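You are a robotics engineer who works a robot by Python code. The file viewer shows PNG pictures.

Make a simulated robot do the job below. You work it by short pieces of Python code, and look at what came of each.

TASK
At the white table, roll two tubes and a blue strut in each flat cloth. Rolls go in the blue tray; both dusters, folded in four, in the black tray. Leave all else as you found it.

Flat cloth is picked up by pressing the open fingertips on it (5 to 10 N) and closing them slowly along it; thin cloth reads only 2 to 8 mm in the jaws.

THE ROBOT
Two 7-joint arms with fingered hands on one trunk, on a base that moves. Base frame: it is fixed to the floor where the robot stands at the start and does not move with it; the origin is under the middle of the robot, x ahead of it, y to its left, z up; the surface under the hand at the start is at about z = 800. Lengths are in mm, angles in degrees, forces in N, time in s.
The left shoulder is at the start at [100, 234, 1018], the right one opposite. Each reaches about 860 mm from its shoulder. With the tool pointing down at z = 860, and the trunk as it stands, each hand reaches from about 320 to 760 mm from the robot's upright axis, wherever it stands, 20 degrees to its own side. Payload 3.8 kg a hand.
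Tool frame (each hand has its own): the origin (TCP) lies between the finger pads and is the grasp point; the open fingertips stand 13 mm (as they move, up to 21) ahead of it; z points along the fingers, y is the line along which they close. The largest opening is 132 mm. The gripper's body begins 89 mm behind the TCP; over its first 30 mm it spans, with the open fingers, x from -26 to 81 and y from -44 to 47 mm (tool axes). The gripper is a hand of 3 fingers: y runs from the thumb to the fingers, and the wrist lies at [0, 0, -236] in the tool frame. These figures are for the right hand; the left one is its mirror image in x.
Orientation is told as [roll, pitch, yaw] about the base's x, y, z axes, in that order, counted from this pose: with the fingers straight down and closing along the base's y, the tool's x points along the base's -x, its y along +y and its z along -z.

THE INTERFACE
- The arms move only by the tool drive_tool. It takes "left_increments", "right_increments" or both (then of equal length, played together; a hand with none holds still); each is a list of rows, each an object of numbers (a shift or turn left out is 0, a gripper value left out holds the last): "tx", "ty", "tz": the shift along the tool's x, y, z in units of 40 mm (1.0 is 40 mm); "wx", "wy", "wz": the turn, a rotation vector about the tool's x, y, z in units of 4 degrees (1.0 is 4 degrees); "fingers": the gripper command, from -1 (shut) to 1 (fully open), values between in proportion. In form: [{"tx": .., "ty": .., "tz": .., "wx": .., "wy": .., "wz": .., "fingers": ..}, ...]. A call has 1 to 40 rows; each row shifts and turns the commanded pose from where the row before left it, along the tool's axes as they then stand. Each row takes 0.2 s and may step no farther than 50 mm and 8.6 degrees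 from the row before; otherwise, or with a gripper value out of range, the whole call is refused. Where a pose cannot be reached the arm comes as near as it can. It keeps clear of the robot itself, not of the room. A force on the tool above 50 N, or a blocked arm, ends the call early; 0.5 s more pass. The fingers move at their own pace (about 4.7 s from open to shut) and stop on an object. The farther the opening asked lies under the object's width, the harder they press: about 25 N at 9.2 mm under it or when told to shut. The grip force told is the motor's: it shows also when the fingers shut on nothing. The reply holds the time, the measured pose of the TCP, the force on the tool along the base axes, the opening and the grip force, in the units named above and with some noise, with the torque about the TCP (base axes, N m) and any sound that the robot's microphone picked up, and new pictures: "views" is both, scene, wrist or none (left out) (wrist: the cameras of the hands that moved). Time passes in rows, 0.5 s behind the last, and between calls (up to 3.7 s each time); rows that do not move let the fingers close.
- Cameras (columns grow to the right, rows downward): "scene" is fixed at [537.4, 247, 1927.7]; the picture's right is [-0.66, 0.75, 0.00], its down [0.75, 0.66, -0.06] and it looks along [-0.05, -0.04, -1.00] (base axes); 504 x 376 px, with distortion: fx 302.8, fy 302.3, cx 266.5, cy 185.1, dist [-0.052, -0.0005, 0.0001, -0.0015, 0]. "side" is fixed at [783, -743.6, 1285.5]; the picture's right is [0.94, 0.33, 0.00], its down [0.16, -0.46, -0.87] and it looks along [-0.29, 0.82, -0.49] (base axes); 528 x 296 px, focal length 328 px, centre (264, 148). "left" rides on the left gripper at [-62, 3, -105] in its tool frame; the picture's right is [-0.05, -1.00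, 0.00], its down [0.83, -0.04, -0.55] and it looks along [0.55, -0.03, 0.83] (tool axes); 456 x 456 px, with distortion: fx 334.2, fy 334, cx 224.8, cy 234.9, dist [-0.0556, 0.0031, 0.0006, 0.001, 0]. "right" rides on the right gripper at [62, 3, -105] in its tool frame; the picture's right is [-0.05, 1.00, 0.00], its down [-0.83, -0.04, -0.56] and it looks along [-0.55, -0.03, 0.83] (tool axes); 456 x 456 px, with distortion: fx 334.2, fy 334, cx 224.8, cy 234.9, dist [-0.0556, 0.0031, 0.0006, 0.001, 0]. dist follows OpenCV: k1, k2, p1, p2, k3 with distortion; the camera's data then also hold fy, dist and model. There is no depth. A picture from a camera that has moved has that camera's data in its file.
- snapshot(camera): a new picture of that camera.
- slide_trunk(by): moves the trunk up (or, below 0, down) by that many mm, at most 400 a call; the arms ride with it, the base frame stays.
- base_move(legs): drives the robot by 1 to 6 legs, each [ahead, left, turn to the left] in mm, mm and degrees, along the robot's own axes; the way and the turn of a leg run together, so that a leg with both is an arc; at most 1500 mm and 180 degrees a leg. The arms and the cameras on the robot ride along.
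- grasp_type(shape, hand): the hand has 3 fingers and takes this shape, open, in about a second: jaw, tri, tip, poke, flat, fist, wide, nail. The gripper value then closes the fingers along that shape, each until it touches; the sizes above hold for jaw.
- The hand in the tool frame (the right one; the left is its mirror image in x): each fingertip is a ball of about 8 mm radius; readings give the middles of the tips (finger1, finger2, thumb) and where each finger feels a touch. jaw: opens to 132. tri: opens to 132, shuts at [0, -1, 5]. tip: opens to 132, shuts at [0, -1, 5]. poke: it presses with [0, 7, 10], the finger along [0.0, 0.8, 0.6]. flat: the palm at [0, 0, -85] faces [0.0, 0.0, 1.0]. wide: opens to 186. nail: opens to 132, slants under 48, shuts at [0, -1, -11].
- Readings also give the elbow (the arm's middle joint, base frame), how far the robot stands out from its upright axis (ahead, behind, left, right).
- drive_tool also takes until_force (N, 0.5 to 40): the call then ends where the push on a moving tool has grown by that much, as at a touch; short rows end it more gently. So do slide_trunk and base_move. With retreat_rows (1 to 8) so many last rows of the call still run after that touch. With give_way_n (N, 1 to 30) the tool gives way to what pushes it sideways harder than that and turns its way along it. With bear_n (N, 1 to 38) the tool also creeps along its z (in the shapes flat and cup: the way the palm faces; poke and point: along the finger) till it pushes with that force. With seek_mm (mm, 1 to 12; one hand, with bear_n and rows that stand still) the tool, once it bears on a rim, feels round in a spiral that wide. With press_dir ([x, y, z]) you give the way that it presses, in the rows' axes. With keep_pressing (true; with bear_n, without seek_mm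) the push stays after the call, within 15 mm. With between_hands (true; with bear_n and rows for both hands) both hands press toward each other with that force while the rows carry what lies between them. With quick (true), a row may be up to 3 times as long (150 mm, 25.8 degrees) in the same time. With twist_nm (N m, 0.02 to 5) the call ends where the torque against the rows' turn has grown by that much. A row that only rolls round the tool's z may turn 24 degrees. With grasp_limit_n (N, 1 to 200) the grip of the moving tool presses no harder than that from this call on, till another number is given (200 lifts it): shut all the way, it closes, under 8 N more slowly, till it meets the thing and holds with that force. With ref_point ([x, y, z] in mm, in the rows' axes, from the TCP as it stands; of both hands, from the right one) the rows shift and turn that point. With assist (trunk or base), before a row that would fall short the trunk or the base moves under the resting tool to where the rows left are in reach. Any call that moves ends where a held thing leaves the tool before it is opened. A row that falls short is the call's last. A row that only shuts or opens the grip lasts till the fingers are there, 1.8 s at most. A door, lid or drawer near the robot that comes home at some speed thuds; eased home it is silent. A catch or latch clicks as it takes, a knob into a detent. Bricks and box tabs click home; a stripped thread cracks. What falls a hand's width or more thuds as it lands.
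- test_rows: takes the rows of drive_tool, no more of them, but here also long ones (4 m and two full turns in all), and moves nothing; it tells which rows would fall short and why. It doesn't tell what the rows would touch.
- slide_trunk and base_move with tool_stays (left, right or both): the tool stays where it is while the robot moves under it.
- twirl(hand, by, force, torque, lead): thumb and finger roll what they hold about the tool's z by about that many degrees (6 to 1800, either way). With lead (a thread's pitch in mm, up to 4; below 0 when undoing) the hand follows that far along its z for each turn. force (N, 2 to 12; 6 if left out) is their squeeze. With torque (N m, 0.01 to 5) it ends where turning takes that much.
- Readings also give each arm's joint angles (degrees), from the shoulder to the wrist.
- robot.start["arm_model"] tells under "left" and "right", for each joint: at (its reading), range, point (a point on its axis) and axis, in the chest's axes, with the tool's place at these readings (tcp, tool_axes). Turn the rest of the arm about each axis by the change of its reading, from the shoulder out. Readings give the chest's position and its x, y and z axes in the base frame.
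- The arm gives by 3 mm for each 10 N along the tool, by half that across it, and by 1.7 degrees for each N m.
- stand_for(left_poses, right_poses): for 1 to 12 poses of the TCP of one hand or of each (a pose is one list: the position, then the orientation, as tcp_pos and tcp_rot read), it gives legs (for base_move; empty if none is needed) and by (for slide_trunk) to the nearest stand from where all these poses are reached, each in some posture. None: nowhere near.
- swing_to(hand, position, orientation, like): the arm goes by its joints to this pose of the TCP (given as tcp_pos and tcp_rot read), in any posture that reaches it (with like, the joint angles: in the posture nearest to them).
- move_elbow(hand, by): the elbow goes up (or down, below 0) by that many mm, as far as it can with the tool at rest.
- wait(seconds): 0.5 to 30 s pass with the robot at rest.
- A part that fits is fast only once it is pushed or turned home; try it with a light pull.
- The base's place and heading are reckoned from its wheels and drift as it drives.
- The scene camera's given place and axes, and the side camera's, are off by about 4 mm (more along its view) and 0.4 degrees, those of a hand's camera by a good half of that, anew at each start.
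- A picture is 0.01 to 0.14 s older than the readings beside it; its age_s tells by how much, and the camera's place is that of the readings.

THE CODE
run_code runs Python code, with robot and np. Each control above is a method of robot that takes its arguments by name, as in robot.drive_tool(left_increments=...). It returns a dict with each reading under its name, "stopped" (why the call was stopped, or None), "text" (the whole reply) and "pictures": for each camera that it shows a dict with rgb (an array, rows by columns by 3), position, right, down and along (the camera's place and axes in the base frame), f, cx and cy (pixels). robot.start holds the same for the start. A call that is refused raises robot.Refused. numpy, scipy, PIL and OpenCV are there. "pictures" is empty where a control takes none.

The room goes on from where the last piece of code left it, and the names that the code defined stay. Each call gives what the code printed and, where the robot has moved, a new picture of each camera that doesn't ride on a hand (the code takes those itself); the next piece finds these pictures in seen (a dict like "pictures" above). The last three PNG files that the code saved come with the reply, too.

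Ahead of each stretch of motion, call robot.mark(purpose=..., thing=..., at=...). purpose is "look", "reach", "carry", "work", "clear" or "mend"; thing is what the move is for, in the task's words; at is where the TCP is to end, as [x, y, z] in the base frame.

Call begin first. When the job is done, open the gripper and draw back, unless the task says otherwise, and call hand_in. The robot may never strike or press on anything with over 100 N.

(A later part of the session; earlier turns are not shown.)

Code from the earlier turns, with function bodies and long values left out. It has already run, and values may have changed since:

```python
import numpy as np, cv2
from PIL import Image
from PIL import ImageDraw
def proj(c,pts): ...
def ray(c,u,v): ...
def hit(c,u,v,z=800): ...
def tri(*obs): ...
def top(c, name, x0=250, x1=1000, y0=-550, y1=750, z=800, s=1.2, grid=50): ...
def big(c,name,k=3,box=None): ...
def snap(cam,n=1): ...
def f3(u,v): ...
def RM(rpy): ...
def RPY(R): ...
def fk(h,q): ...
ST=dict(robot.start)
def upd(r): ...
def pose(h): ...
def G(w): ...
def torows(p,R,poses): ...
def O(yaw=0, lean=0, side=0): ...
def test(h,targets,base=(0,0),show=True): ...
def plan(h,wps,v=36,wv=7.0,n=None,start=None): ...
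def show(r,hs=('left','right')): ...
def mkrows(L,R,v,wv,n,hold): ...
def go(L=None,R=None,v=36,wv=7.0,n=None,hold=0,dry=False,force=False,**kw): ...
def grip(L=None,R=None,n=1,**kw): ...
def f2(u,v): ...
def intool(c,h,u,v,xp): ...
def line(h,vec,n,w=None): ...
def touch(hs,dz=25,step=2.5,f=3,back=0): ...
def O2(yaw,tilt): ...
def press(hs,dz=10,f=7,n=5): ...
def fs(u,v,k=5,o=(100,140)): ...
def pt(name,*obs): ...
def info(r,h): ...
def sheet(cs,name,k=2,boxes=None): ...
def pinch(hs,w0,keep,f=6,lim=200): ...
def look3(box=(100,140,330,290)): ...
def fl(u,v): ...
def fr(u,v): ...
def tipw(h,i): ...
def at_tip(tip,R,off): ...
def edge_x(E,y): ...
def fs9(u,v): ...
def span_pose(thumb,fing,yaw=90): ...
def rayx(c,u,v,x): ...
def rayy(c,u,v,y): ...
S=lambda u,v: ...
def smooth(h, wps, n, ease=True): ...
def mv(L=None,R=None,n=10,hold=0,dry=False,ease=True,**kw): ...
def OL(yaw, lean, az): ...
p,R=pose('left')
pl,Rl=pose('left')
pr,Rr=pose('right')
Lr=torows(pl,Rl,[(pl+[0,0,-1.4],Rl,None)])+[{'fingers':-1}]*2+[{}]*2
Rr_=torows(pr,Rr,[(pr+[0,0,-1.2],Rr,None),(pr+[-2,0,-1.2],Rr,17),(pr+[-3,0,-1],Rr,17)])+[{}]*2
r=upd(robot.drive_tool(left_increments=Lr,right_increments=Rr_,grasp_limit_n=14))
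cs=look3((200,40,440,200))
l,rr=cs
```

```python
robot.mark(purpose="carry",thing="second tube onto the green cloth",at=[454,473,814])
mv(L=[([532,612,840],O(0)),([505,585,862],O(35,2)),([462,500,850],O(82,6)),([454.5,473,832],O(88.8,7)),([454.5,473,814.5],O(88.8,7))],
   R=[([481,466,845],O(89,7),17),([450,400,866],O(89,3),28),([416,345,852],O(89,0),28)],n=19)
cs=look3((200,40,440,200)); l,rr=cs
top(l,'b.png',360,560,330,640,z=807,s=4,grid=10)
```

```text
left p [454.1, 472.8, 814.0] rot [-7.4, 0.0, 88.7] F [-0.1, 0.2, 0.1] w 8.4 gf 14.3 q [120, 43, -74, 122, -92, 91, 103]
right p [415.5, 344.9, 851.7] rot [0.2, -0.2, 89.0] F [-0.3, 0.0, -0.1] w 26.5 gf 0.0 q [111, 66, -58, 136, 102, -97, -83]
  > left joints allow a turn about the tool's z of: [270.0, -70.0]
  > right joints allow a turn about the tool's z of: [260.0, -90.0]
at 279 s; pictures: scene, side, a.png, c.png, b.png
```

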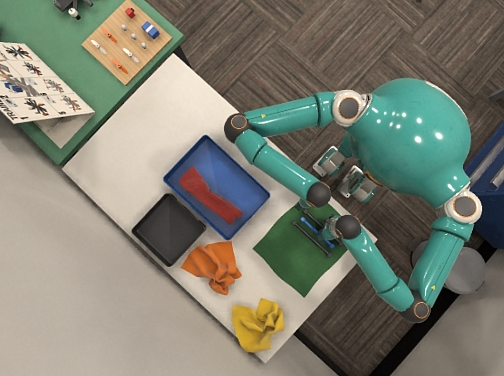

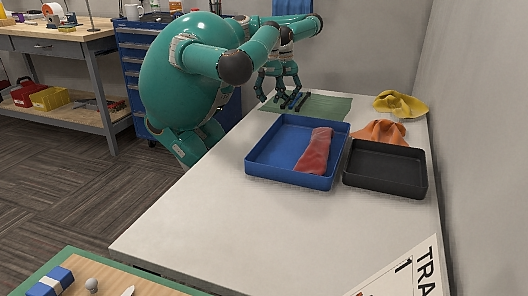

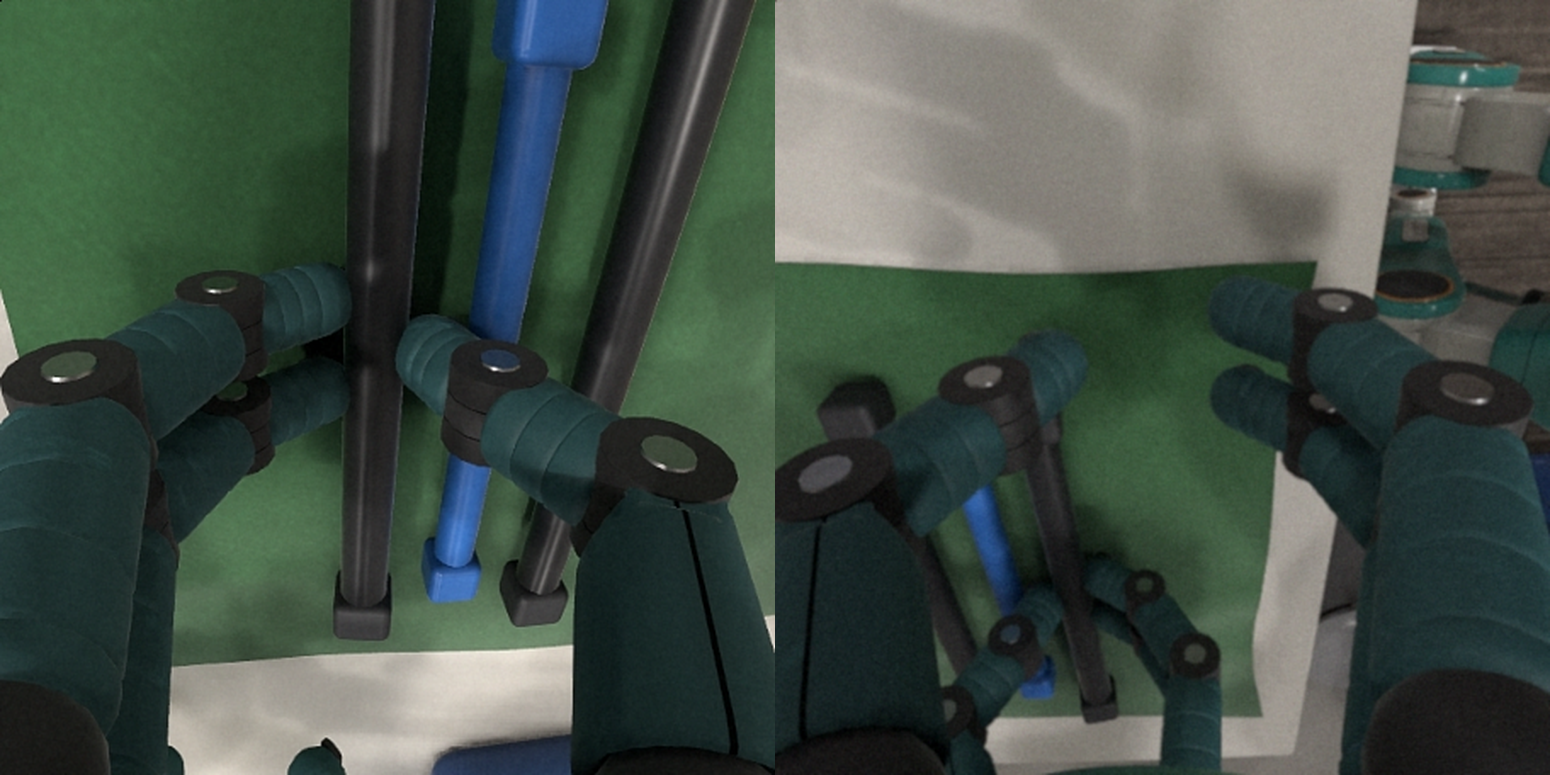

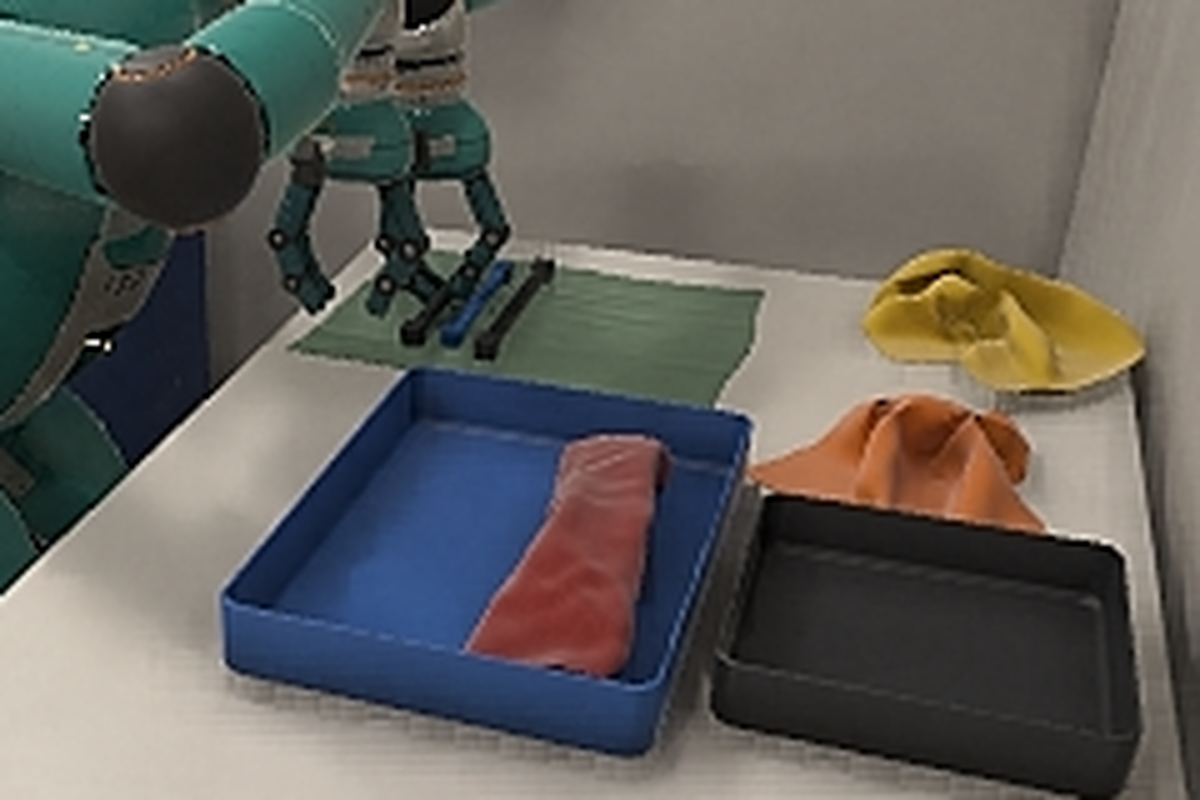

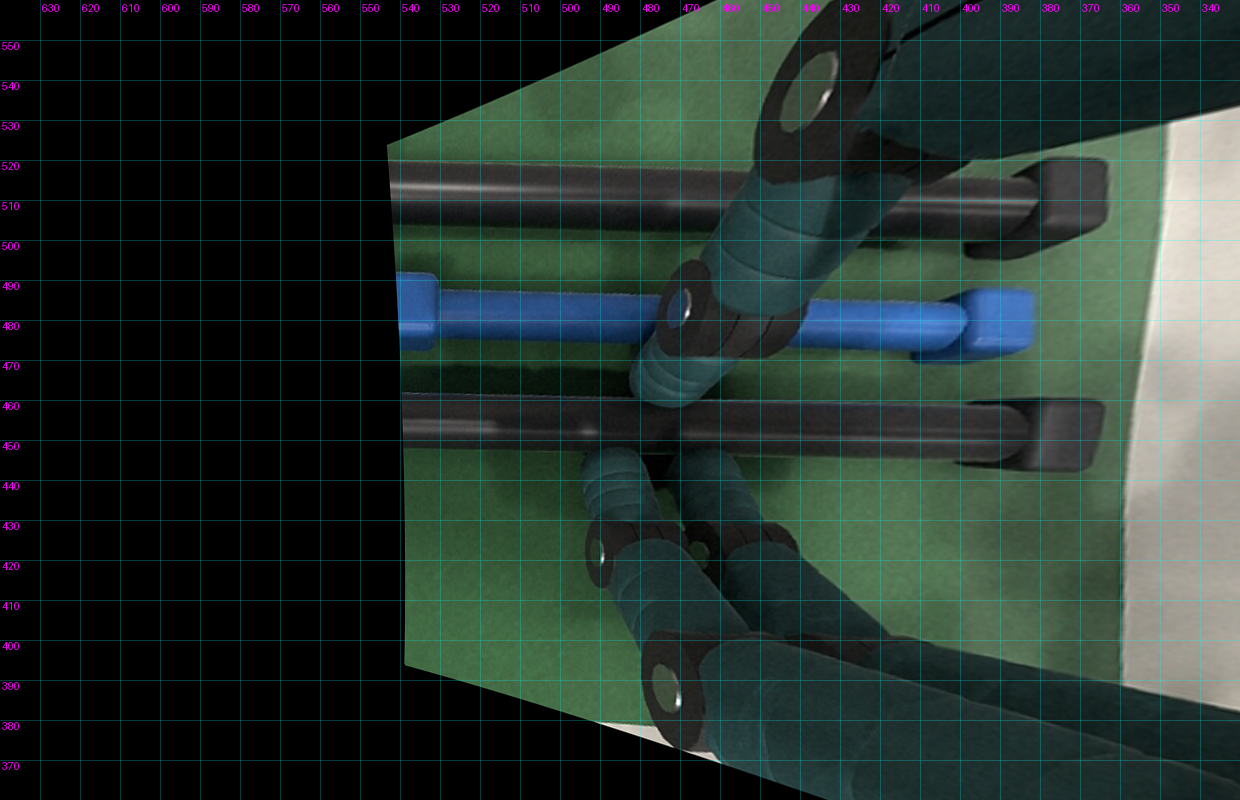

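```python
for n,(u,v) in dict(c=(1316,262),a=(1276,455),b=(1268,540),d=(1254,630),e=(1262,716)).items(): print(n,hit(rr,*fr(u,v),804).round(1))
robot.mark(purpose="clear",thing="second tube",at=[450,473,842])
pl,Rl=pose('left')
r=upd(robot.drive_tool(left_increments=torows(pl,Rl,[(pl+[0,0,-1.2],Rl,None),(pl+[-2,0,-1.2],Rl,20),(pl+[-3,0,-1],Rl,20)])+[{}]))
robot.mark(purpose="reach",thing="near edge of the green cloth",at=[406,550,811])
mv(L=[([449,474,838],O(88.8,6),20),([425,520,848],O(89,2),28),([406,550,832],O(89,0),28)],
   R=[([414,365,850],O(89,0),29),([412,388,838],O(89,0),29)],n=8)
cs=look3((200,40,440,200)); l,rr=cs
top(l,'b.png',350,560,330,640,z=799,s=4,grid=10); top(rr,'c.png',350,560,310,620,z=804,s=4,grid=10)
```

```text
c [370.9 340.3 804. ]
a [379.  408.9 804. ]
b [380.  451.4 804. ]
d [383.8 509.8 804. ]
e [377.3 587.6 804. ]
left p [405.9, 549.6, 831.8] rot [0.1, -0.1, 89.2] F [-0.2, 0.1, 0.0] w 26.2 gf 0.0 q [117, 58, -69, 134, -82, 91, 102]
right p [411.8, 387.8, 837.8] rot [-0.1, 0.3, 89.0] F [0.2, -0.3, -0.3] w 26.9 gf 0.0 q [112, 56, -62, 133, 98, -97, -76]
  > left joints allow a turn about the tool's z of: [270.0, -70.0]
  > right joints allow a turn about the tool's z of: [250.0, -90.0]
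at 282 s; pictures: scene, side, a.png, b.png, c.png
```

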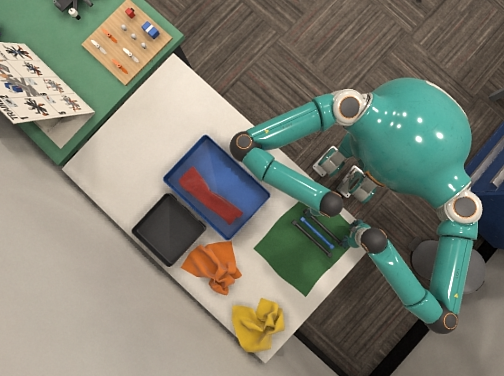

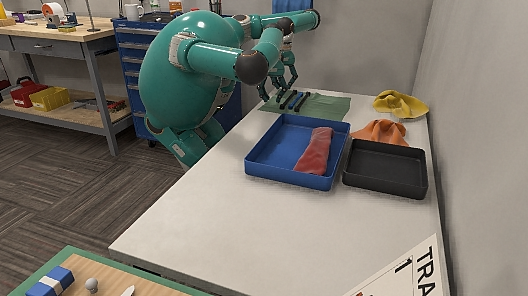

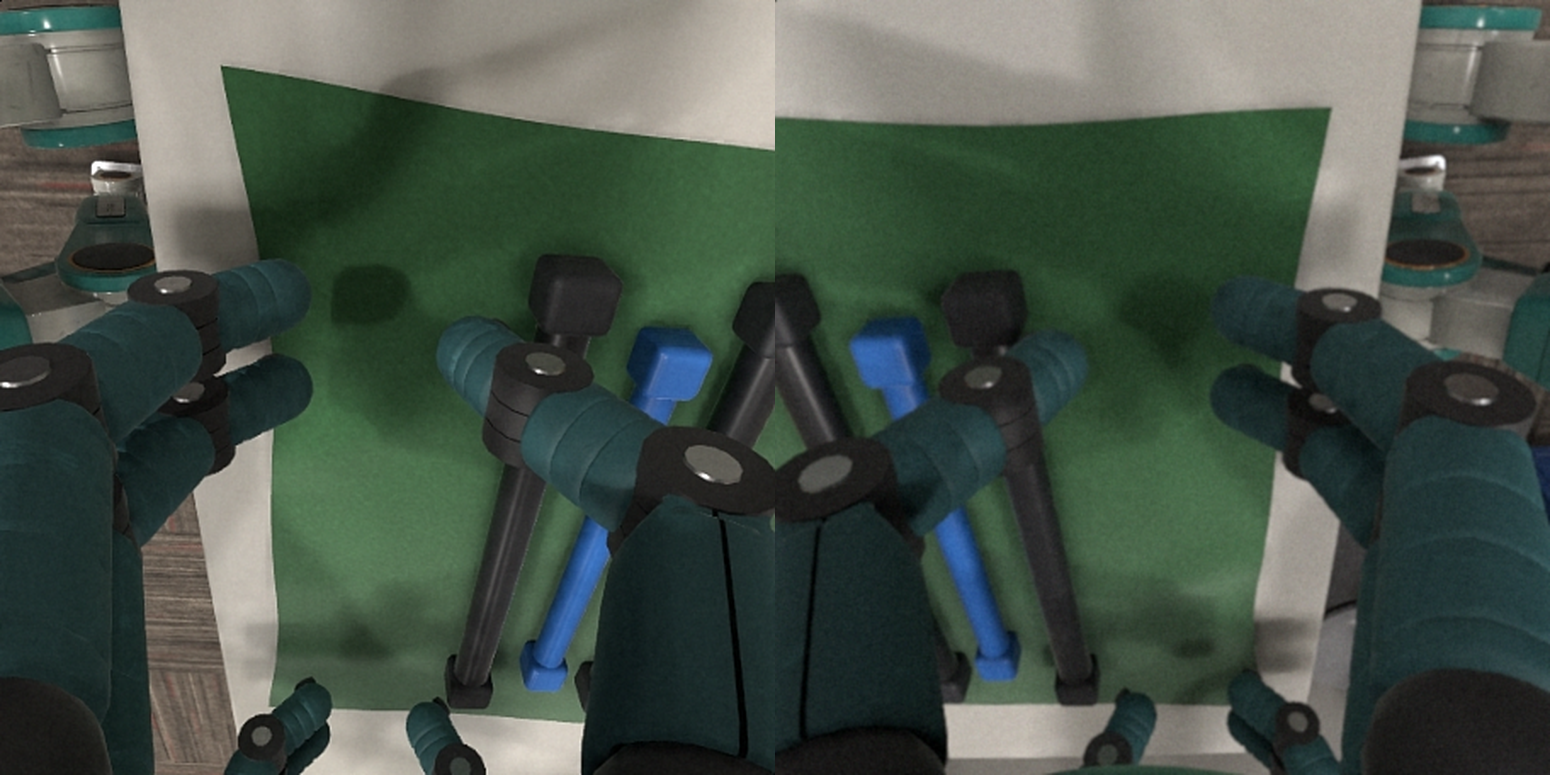

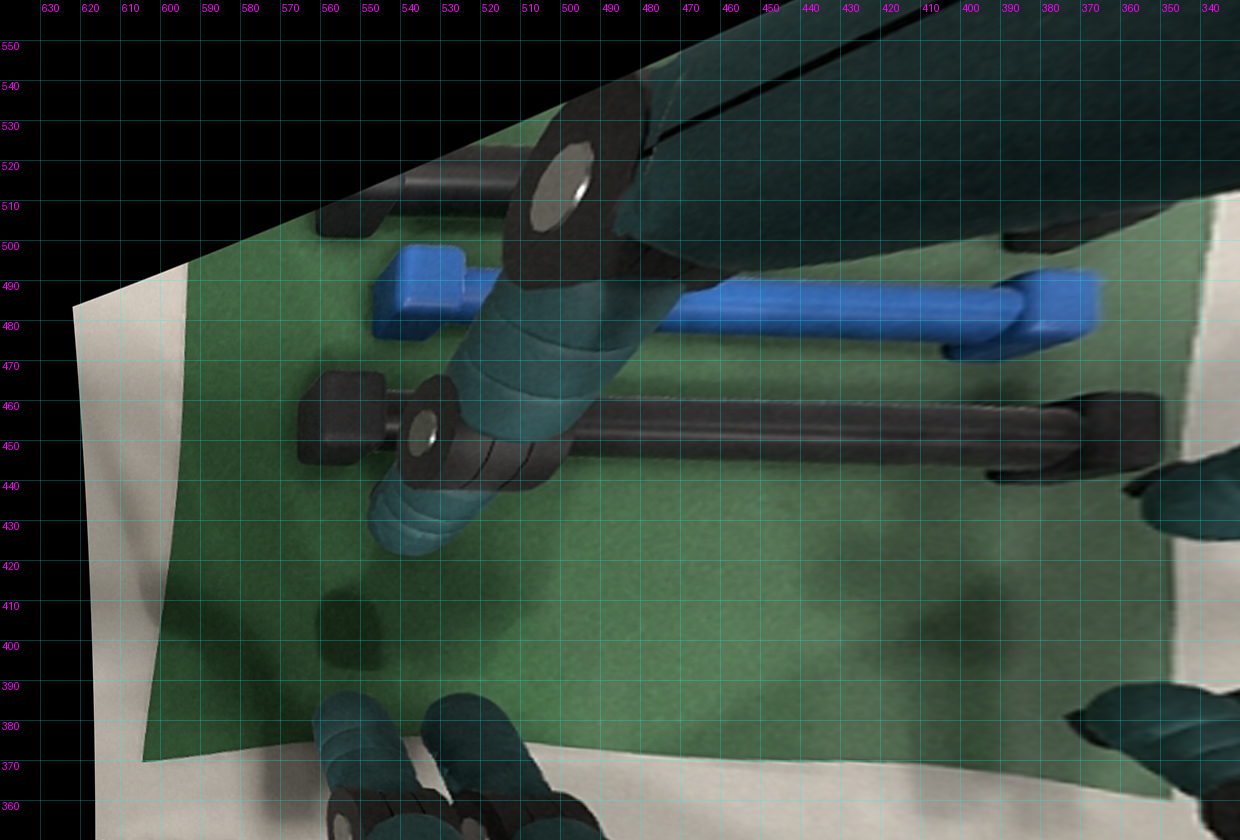

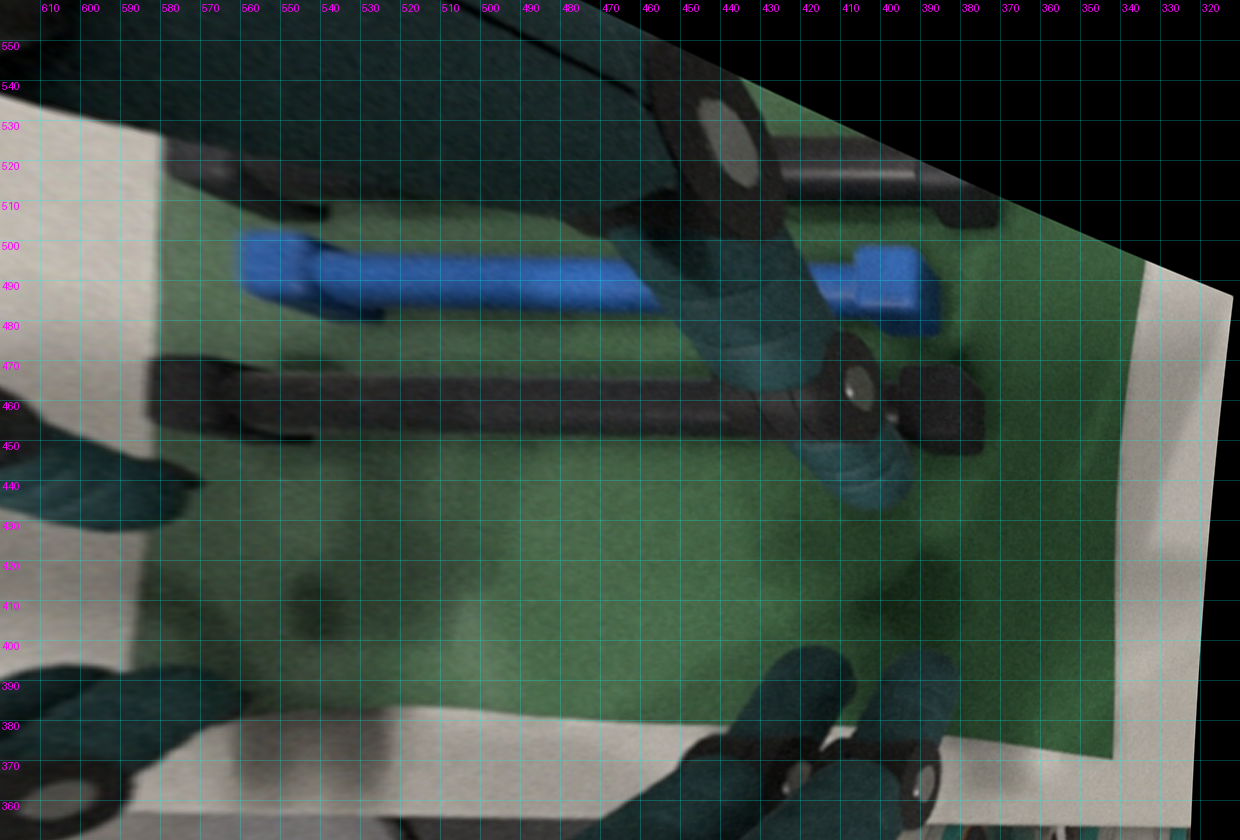

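```python
mv(L=[([402.3,550,815],O(89.5,0),31)],R=[([404,392,821],O(87.5,0),31)],n=3)
r=press(['left','right'],dz=4,f=6,n=4); info(r,'left'); info(r,'right')
cs=look3((200,40,440,200)); l,rr=cs
```

```text
left p [401.9, 550.5, 814.7] rot [0.1, -0.1, 89.1] F [-0.2, 0.6, 0.5] w 29.8 gf 0.1 q [115, 57, -70, 135, -84, 90, 103]
right p [404.1, 392.9, 821.4] rot [-0.1, -0.2, 87.5] F [0.2, -0.2, -0.6] w 28.3 gf 0.1 q [110, 55, -63, 134, 95, -96, -73]
  > left joints allow a turn about the tool's z of: [270.0, -70.0]
  > right joints allow a turn about the tool's z of: [240.0, -100.0]
left p [401.3, 550.2, 812.0] rot [0.2, -0.2, 89.6] F [0.3, 1.1, 6.1] w 30.2 gf 0.0 q [114, 57, -70, 135, -85, 90, 103]
right p [403.9, 392.5, 816.4] rot [-0.1, -0.3, 87.5] F [-0.4, -0.1, 4.7] w 31.9 gf 0.0 q [110, 55, -64, 134, 94, -95, -73]
  > left joints allow a turn about the tool's z of: [270.0, -70.0]
  > right joints allow a turn about the tool's z of: [240.0, -100.0]
None
None
   tips [[-11.9, 23.4, 5.0], [12.2, 23.2, 5.0], [-1.2, -25.2, 4.3]] touch None t 284.7
   tips [[11.6, 22.6, 5.4], [-12.5, 22.7, 5.9], [0.1, -24.3, 4.2]] touch None t 284.7
at 285 s; pictures: scene, side, a.png, c.png
```

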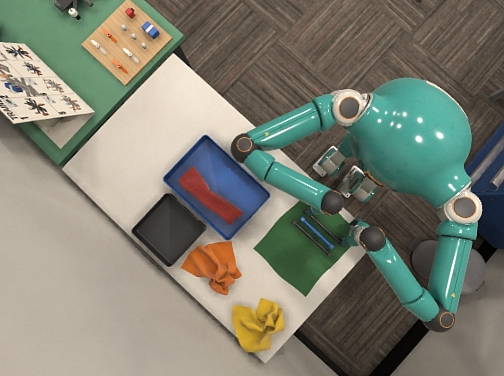

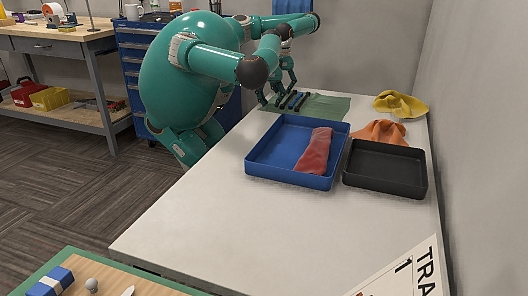

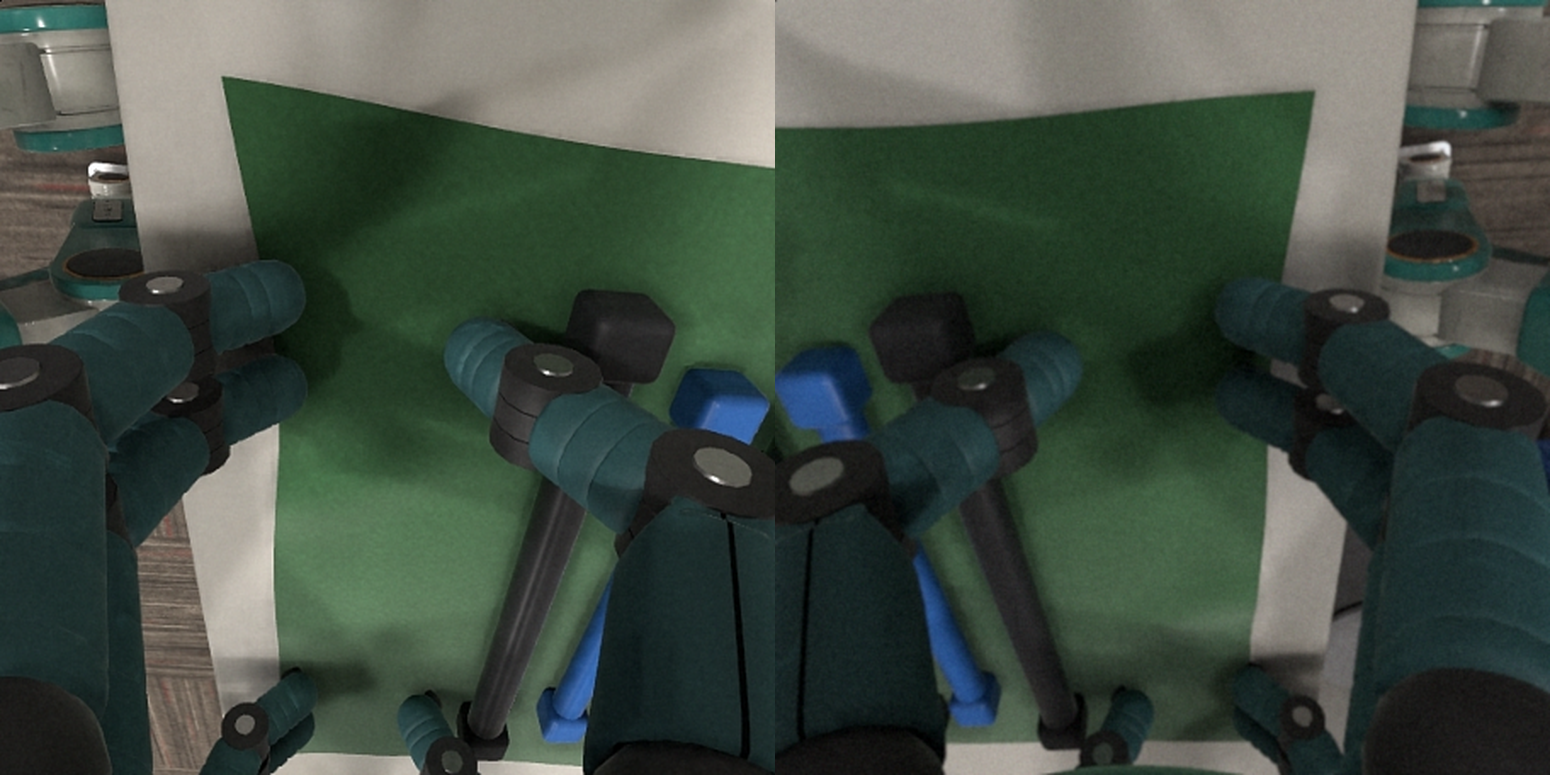

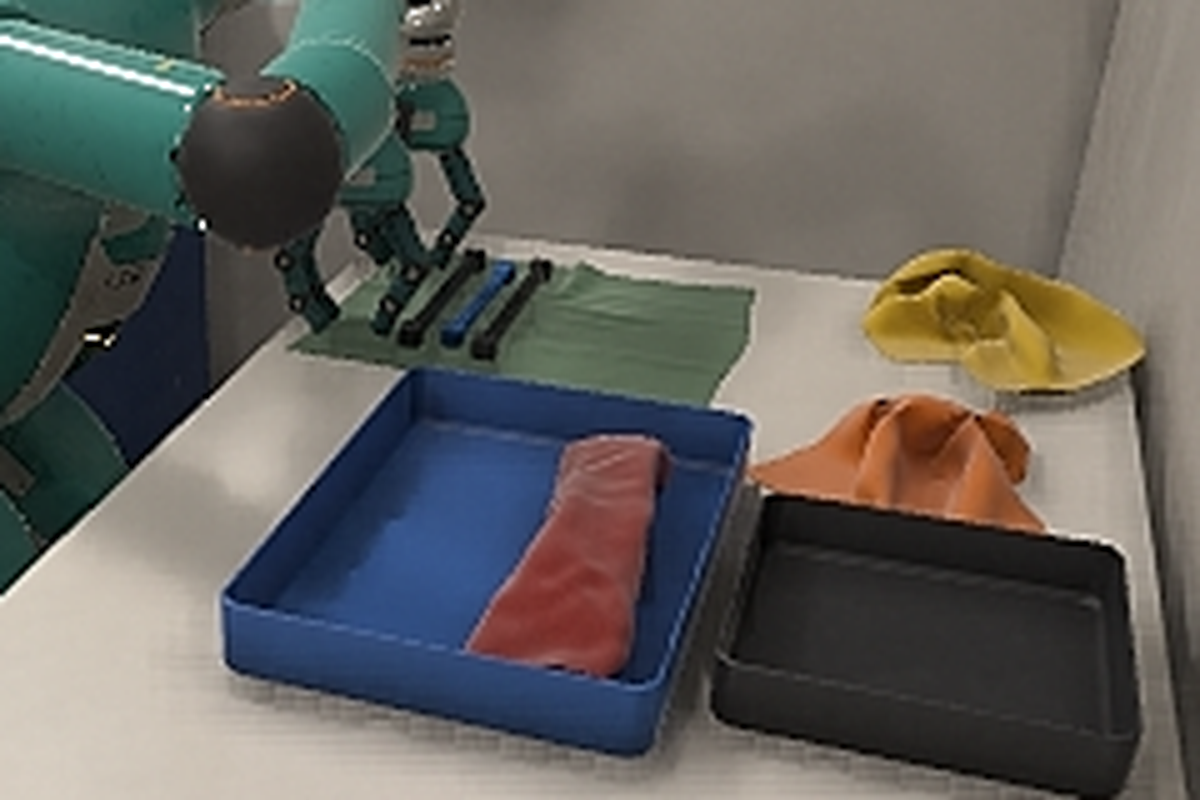

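```python
def marks(c,h,name,k=3,box=None):
    I=Image.fromarray(c['rgb']).resize((456*k,456*k),Image.BICUBIC); D=ImageDraw.Draw(I)
    for i in range(3):
        t=tipw(h,i); u,v=proj(c,np.array(t)-[0,0,8]); u=(u+.5)*k; v=(v+.5)*k; D.ellipse([u-5,v-5,u+5,v+5],outline=(255,0,0),width=2)
        u,v=proj(c,np.array(t)); u=(u+.5)*k; v=(v+.5)*k; D.ellipse([u-3,v-3,u+3,v+3],outline=(255,255,0),width=1)
    if box: I=I.crop([b*k for b in box])
    if name: I.save(name)
    return I
marks(l,'left','a.png',4,(100,110,330,300)); marks(rr,'right','b.png',4,(130,110,360,300))
sc=snap('scene',4); top(sc,'c.png',330,800,280,660,z=800,s=2.2,grid=20)
```

```text
at 285 s; pictures: a.png, b.png, c.png
```

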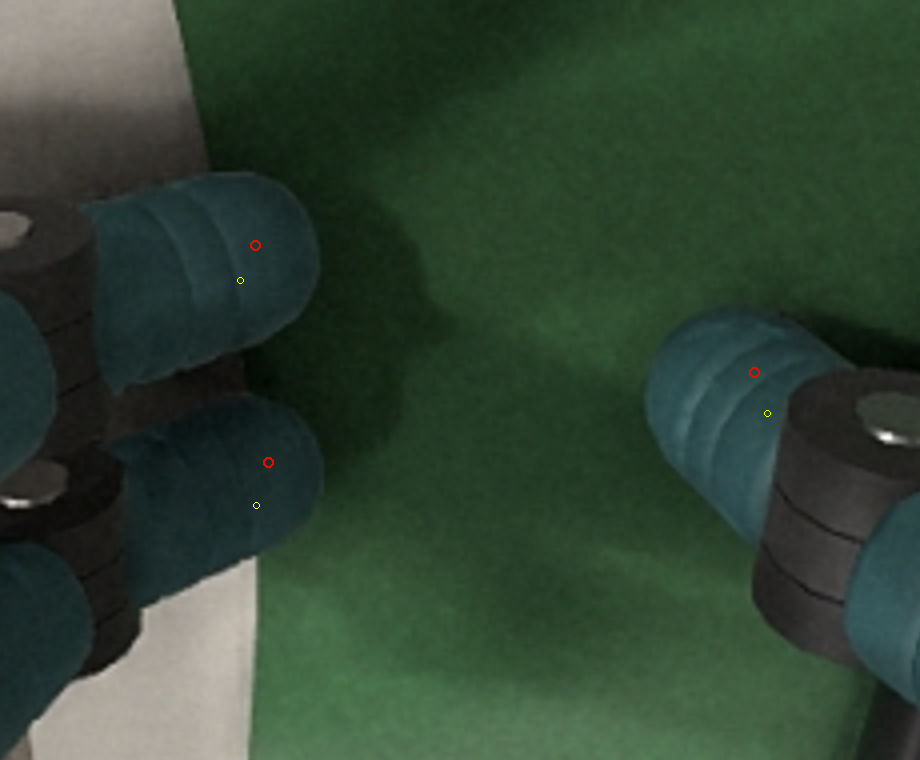

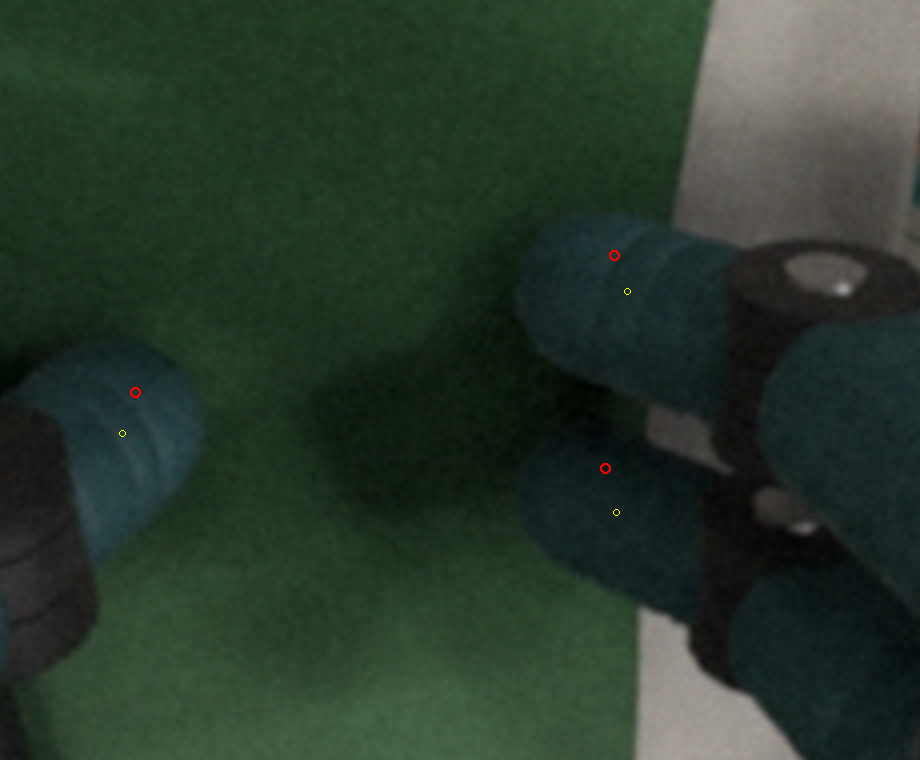

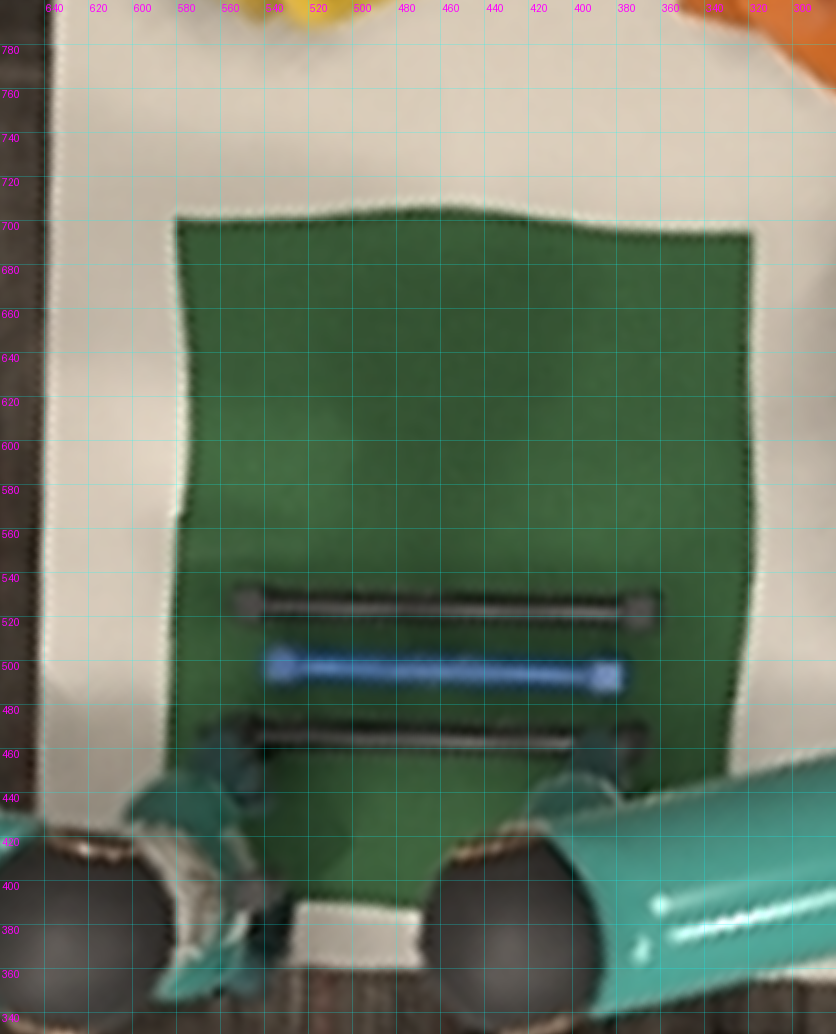

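```python
robot.mark(purpose="work",thing="green cloth: pinch the near edge and roll it over the parts",at=[560,550,822])
r=pinch(['left','right'],31,-1,f=6)
cs=look3((200,40,440,200)); l,rr=cs
```

```text
left p [416.3, 549.7, 812.3] rot [0.0, 0.0, 89.6] F [-0.1, -2.1, 5.4] w 0.0 gf 25.4 q [114, 57, -70, 132, -85, 90, 100]
right p [418.9, 392.8, 816.1] rot [-0.2, -0.4, 87.5] F [0.9, 0.6, 4.9] w 0.0 gf 24.9 q [109, 55, -64, 132, 94, -95, -76]
  > left joints allow a turn about the tool's z of: [270.0, -70.0]
  > right joints allow a turn about the tool's z of: [250.0, -90.0]
   tips [[-11.8, 5.8, 5.1], [11.2, 5.7, 4.7], [0.2, -5.9, 4.0]] touch None t 287.0
   tips [[12.4, 4.1, 4.9], [-12.2, 3.6, 5.0], [0.3, -8.7, 4.2]] touch None t 287.0
at 288 s; pictures: scene, side, a.png, c.png
```

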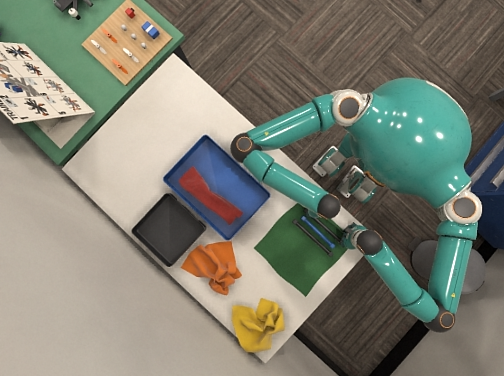

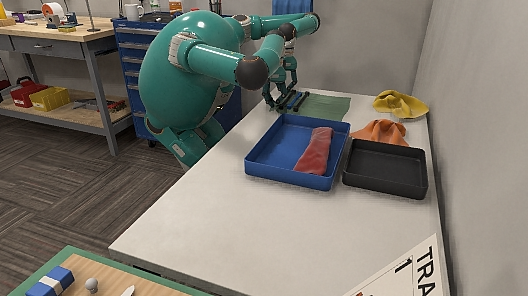

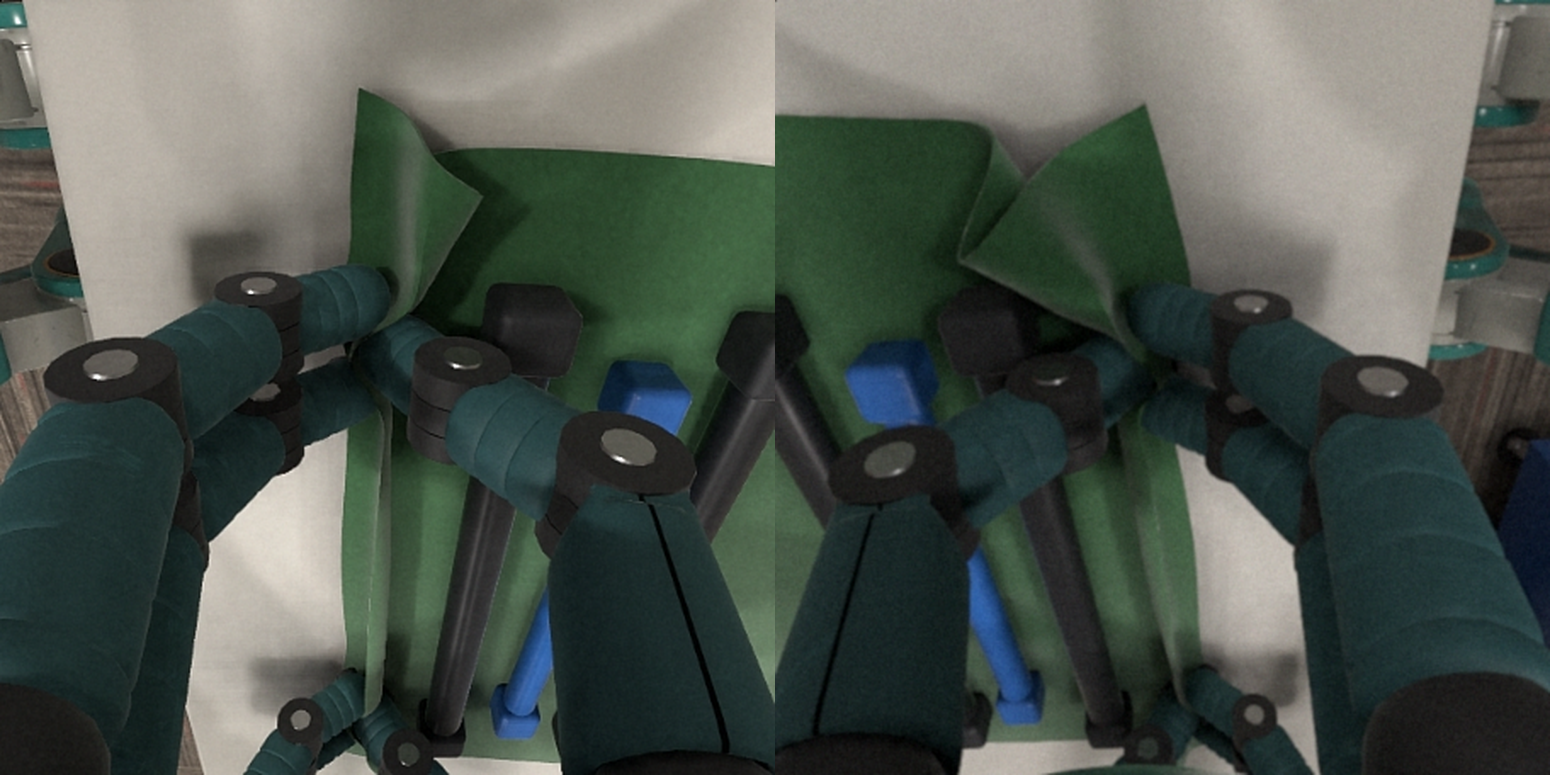

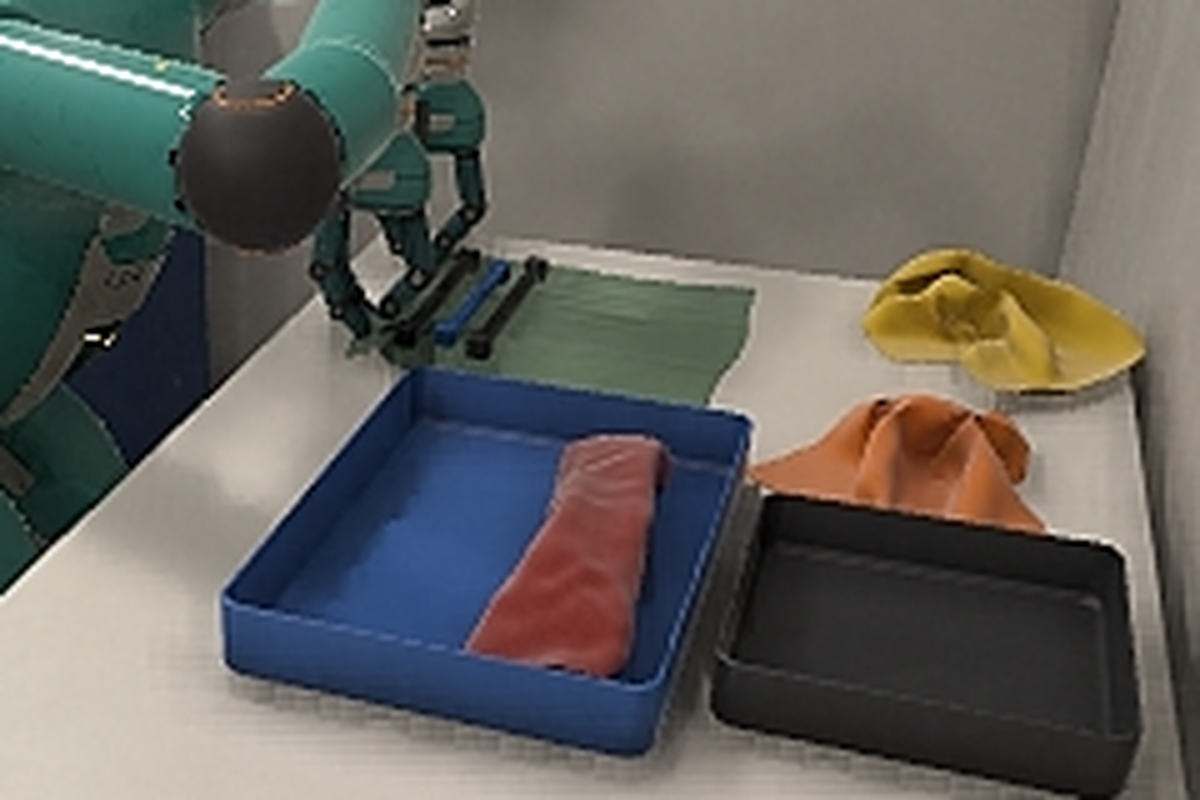

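```python
def both(pts,n,yl,yr,dx=5,dz=4.5,yawl=89.5,yawr=88,**kw):
    L=[([x,yl,z],O(yawl,ln)) for x,z,ln in pts]; R=[([x+dx,yr,z+dz],O(yawr,ln)) for x,z,ln in pts]
    return mv(L=L,R=R,n=n,**kw)
both([(419,826,0),(430,840,0),(448,849,0),(480,853,0)],10,547,395,dx=3.5)
info(ST,'left'); info(ST,'right')
cs=look3((240,60,400,160)); l,rr=cs
```

```text
left p [479.2, 547.3, 850.9] rot [0.1, -0.2, 89.6] F [-0.4, -1.4, 0.2] w 0.0 gf 25.0 q [117, 57, -67, 119, -81, 95, 88]
right p [483.1, 394.2, 855.6] rot [0.3, -0.1, 88.2] F [0.0, 1.0, -0.4] w 0.0 gf 25.1 q [113, 55, -61, 118, 97, -99, -89]
  > left joints allow a turn about the tool's z of: [260.0, -80.0]
  > right joints allow a turn about the tool's z of: [260.0, -80.0]
   tips [[-11.8, 5.8, 5.1], [11.2, 5.7, 4.7], [0.1, -4.7, 3.7]] touch [[-12.3, 7.5, 5.8], [11.5, 6.7, 6.7], [-0.6, -6.3, 4.8]] t 290.3
   tips [[12.4, 3.8, 4.5], [-12.1, 1.3, 4.0], [0.0, -6.6, 3.4]] touch [[10.9, 4.8, 6.4], [-12.3, 4.7, 5.5], [0.0, -6.5, 5.0]] t 290.3
at 292 s; pictures: scene, side, a.png, c.png
```

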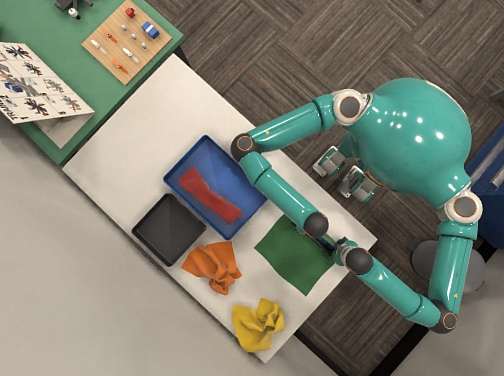

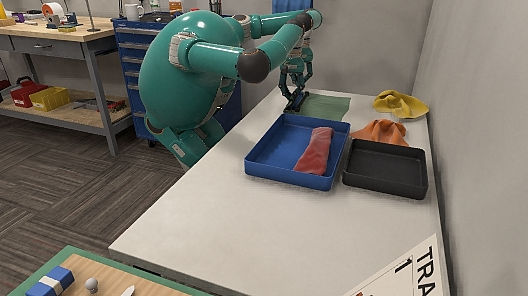

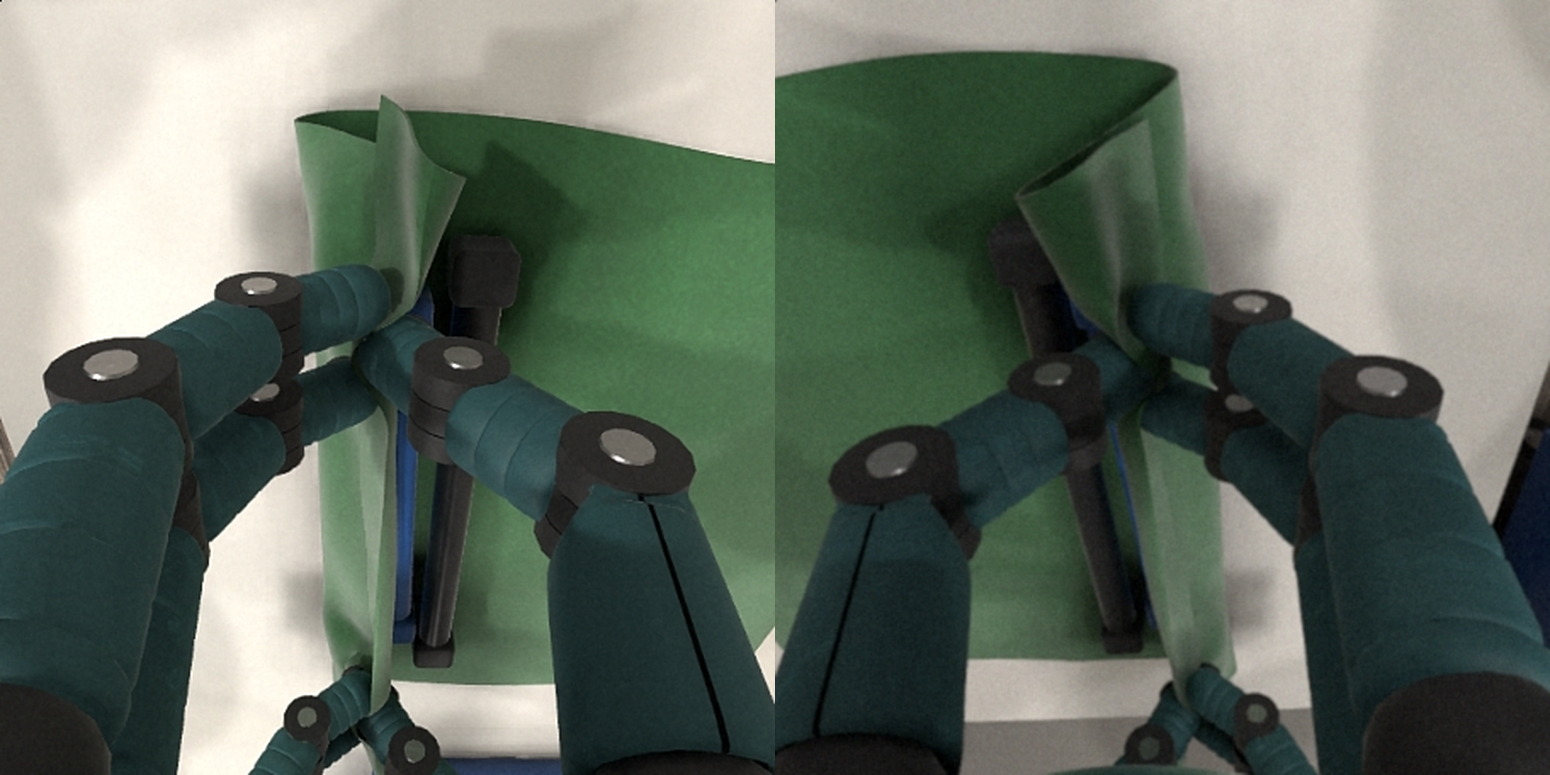

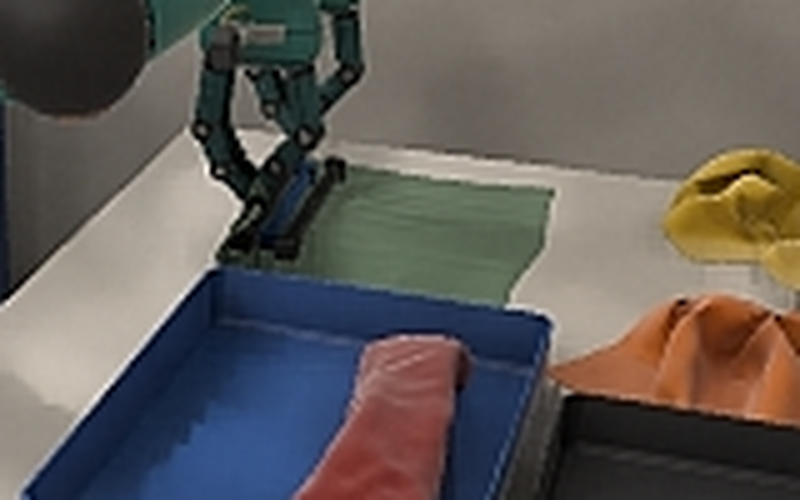

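```python
both([(510,850,0),(545,844,0)],8,546,396,dx=3.5)
cs=look3((240,60,400,160)); l,rr=cs
top(l,'b.png',420,640,330,640,z=812,s=4,grid=10)
```

```text
left p [545.7, 545.9, 843.9] rot [-0.3, 0.1, 89.2] F [-0.4, 0.4, 0.4] w 0.0 gf 24.9 q [116, 54, -68, 105, -85, 95, 76]
right p [548.3, 395.8, 848.6] rot [-0.1, 0.2, 88.1] F [0.0, -0.2, -0.8] w 0.0 gf 24.8 q [113, 52, -62, 104, 93, -100, -100]
  > left joints allow a turn about the tool's z of: [240.0, -90.0]
  > right joints allow a turn about the tool's z of: [270.0, -70.0]
at 300 s; pictures: scene, side, a.png, c.png, b.png
```

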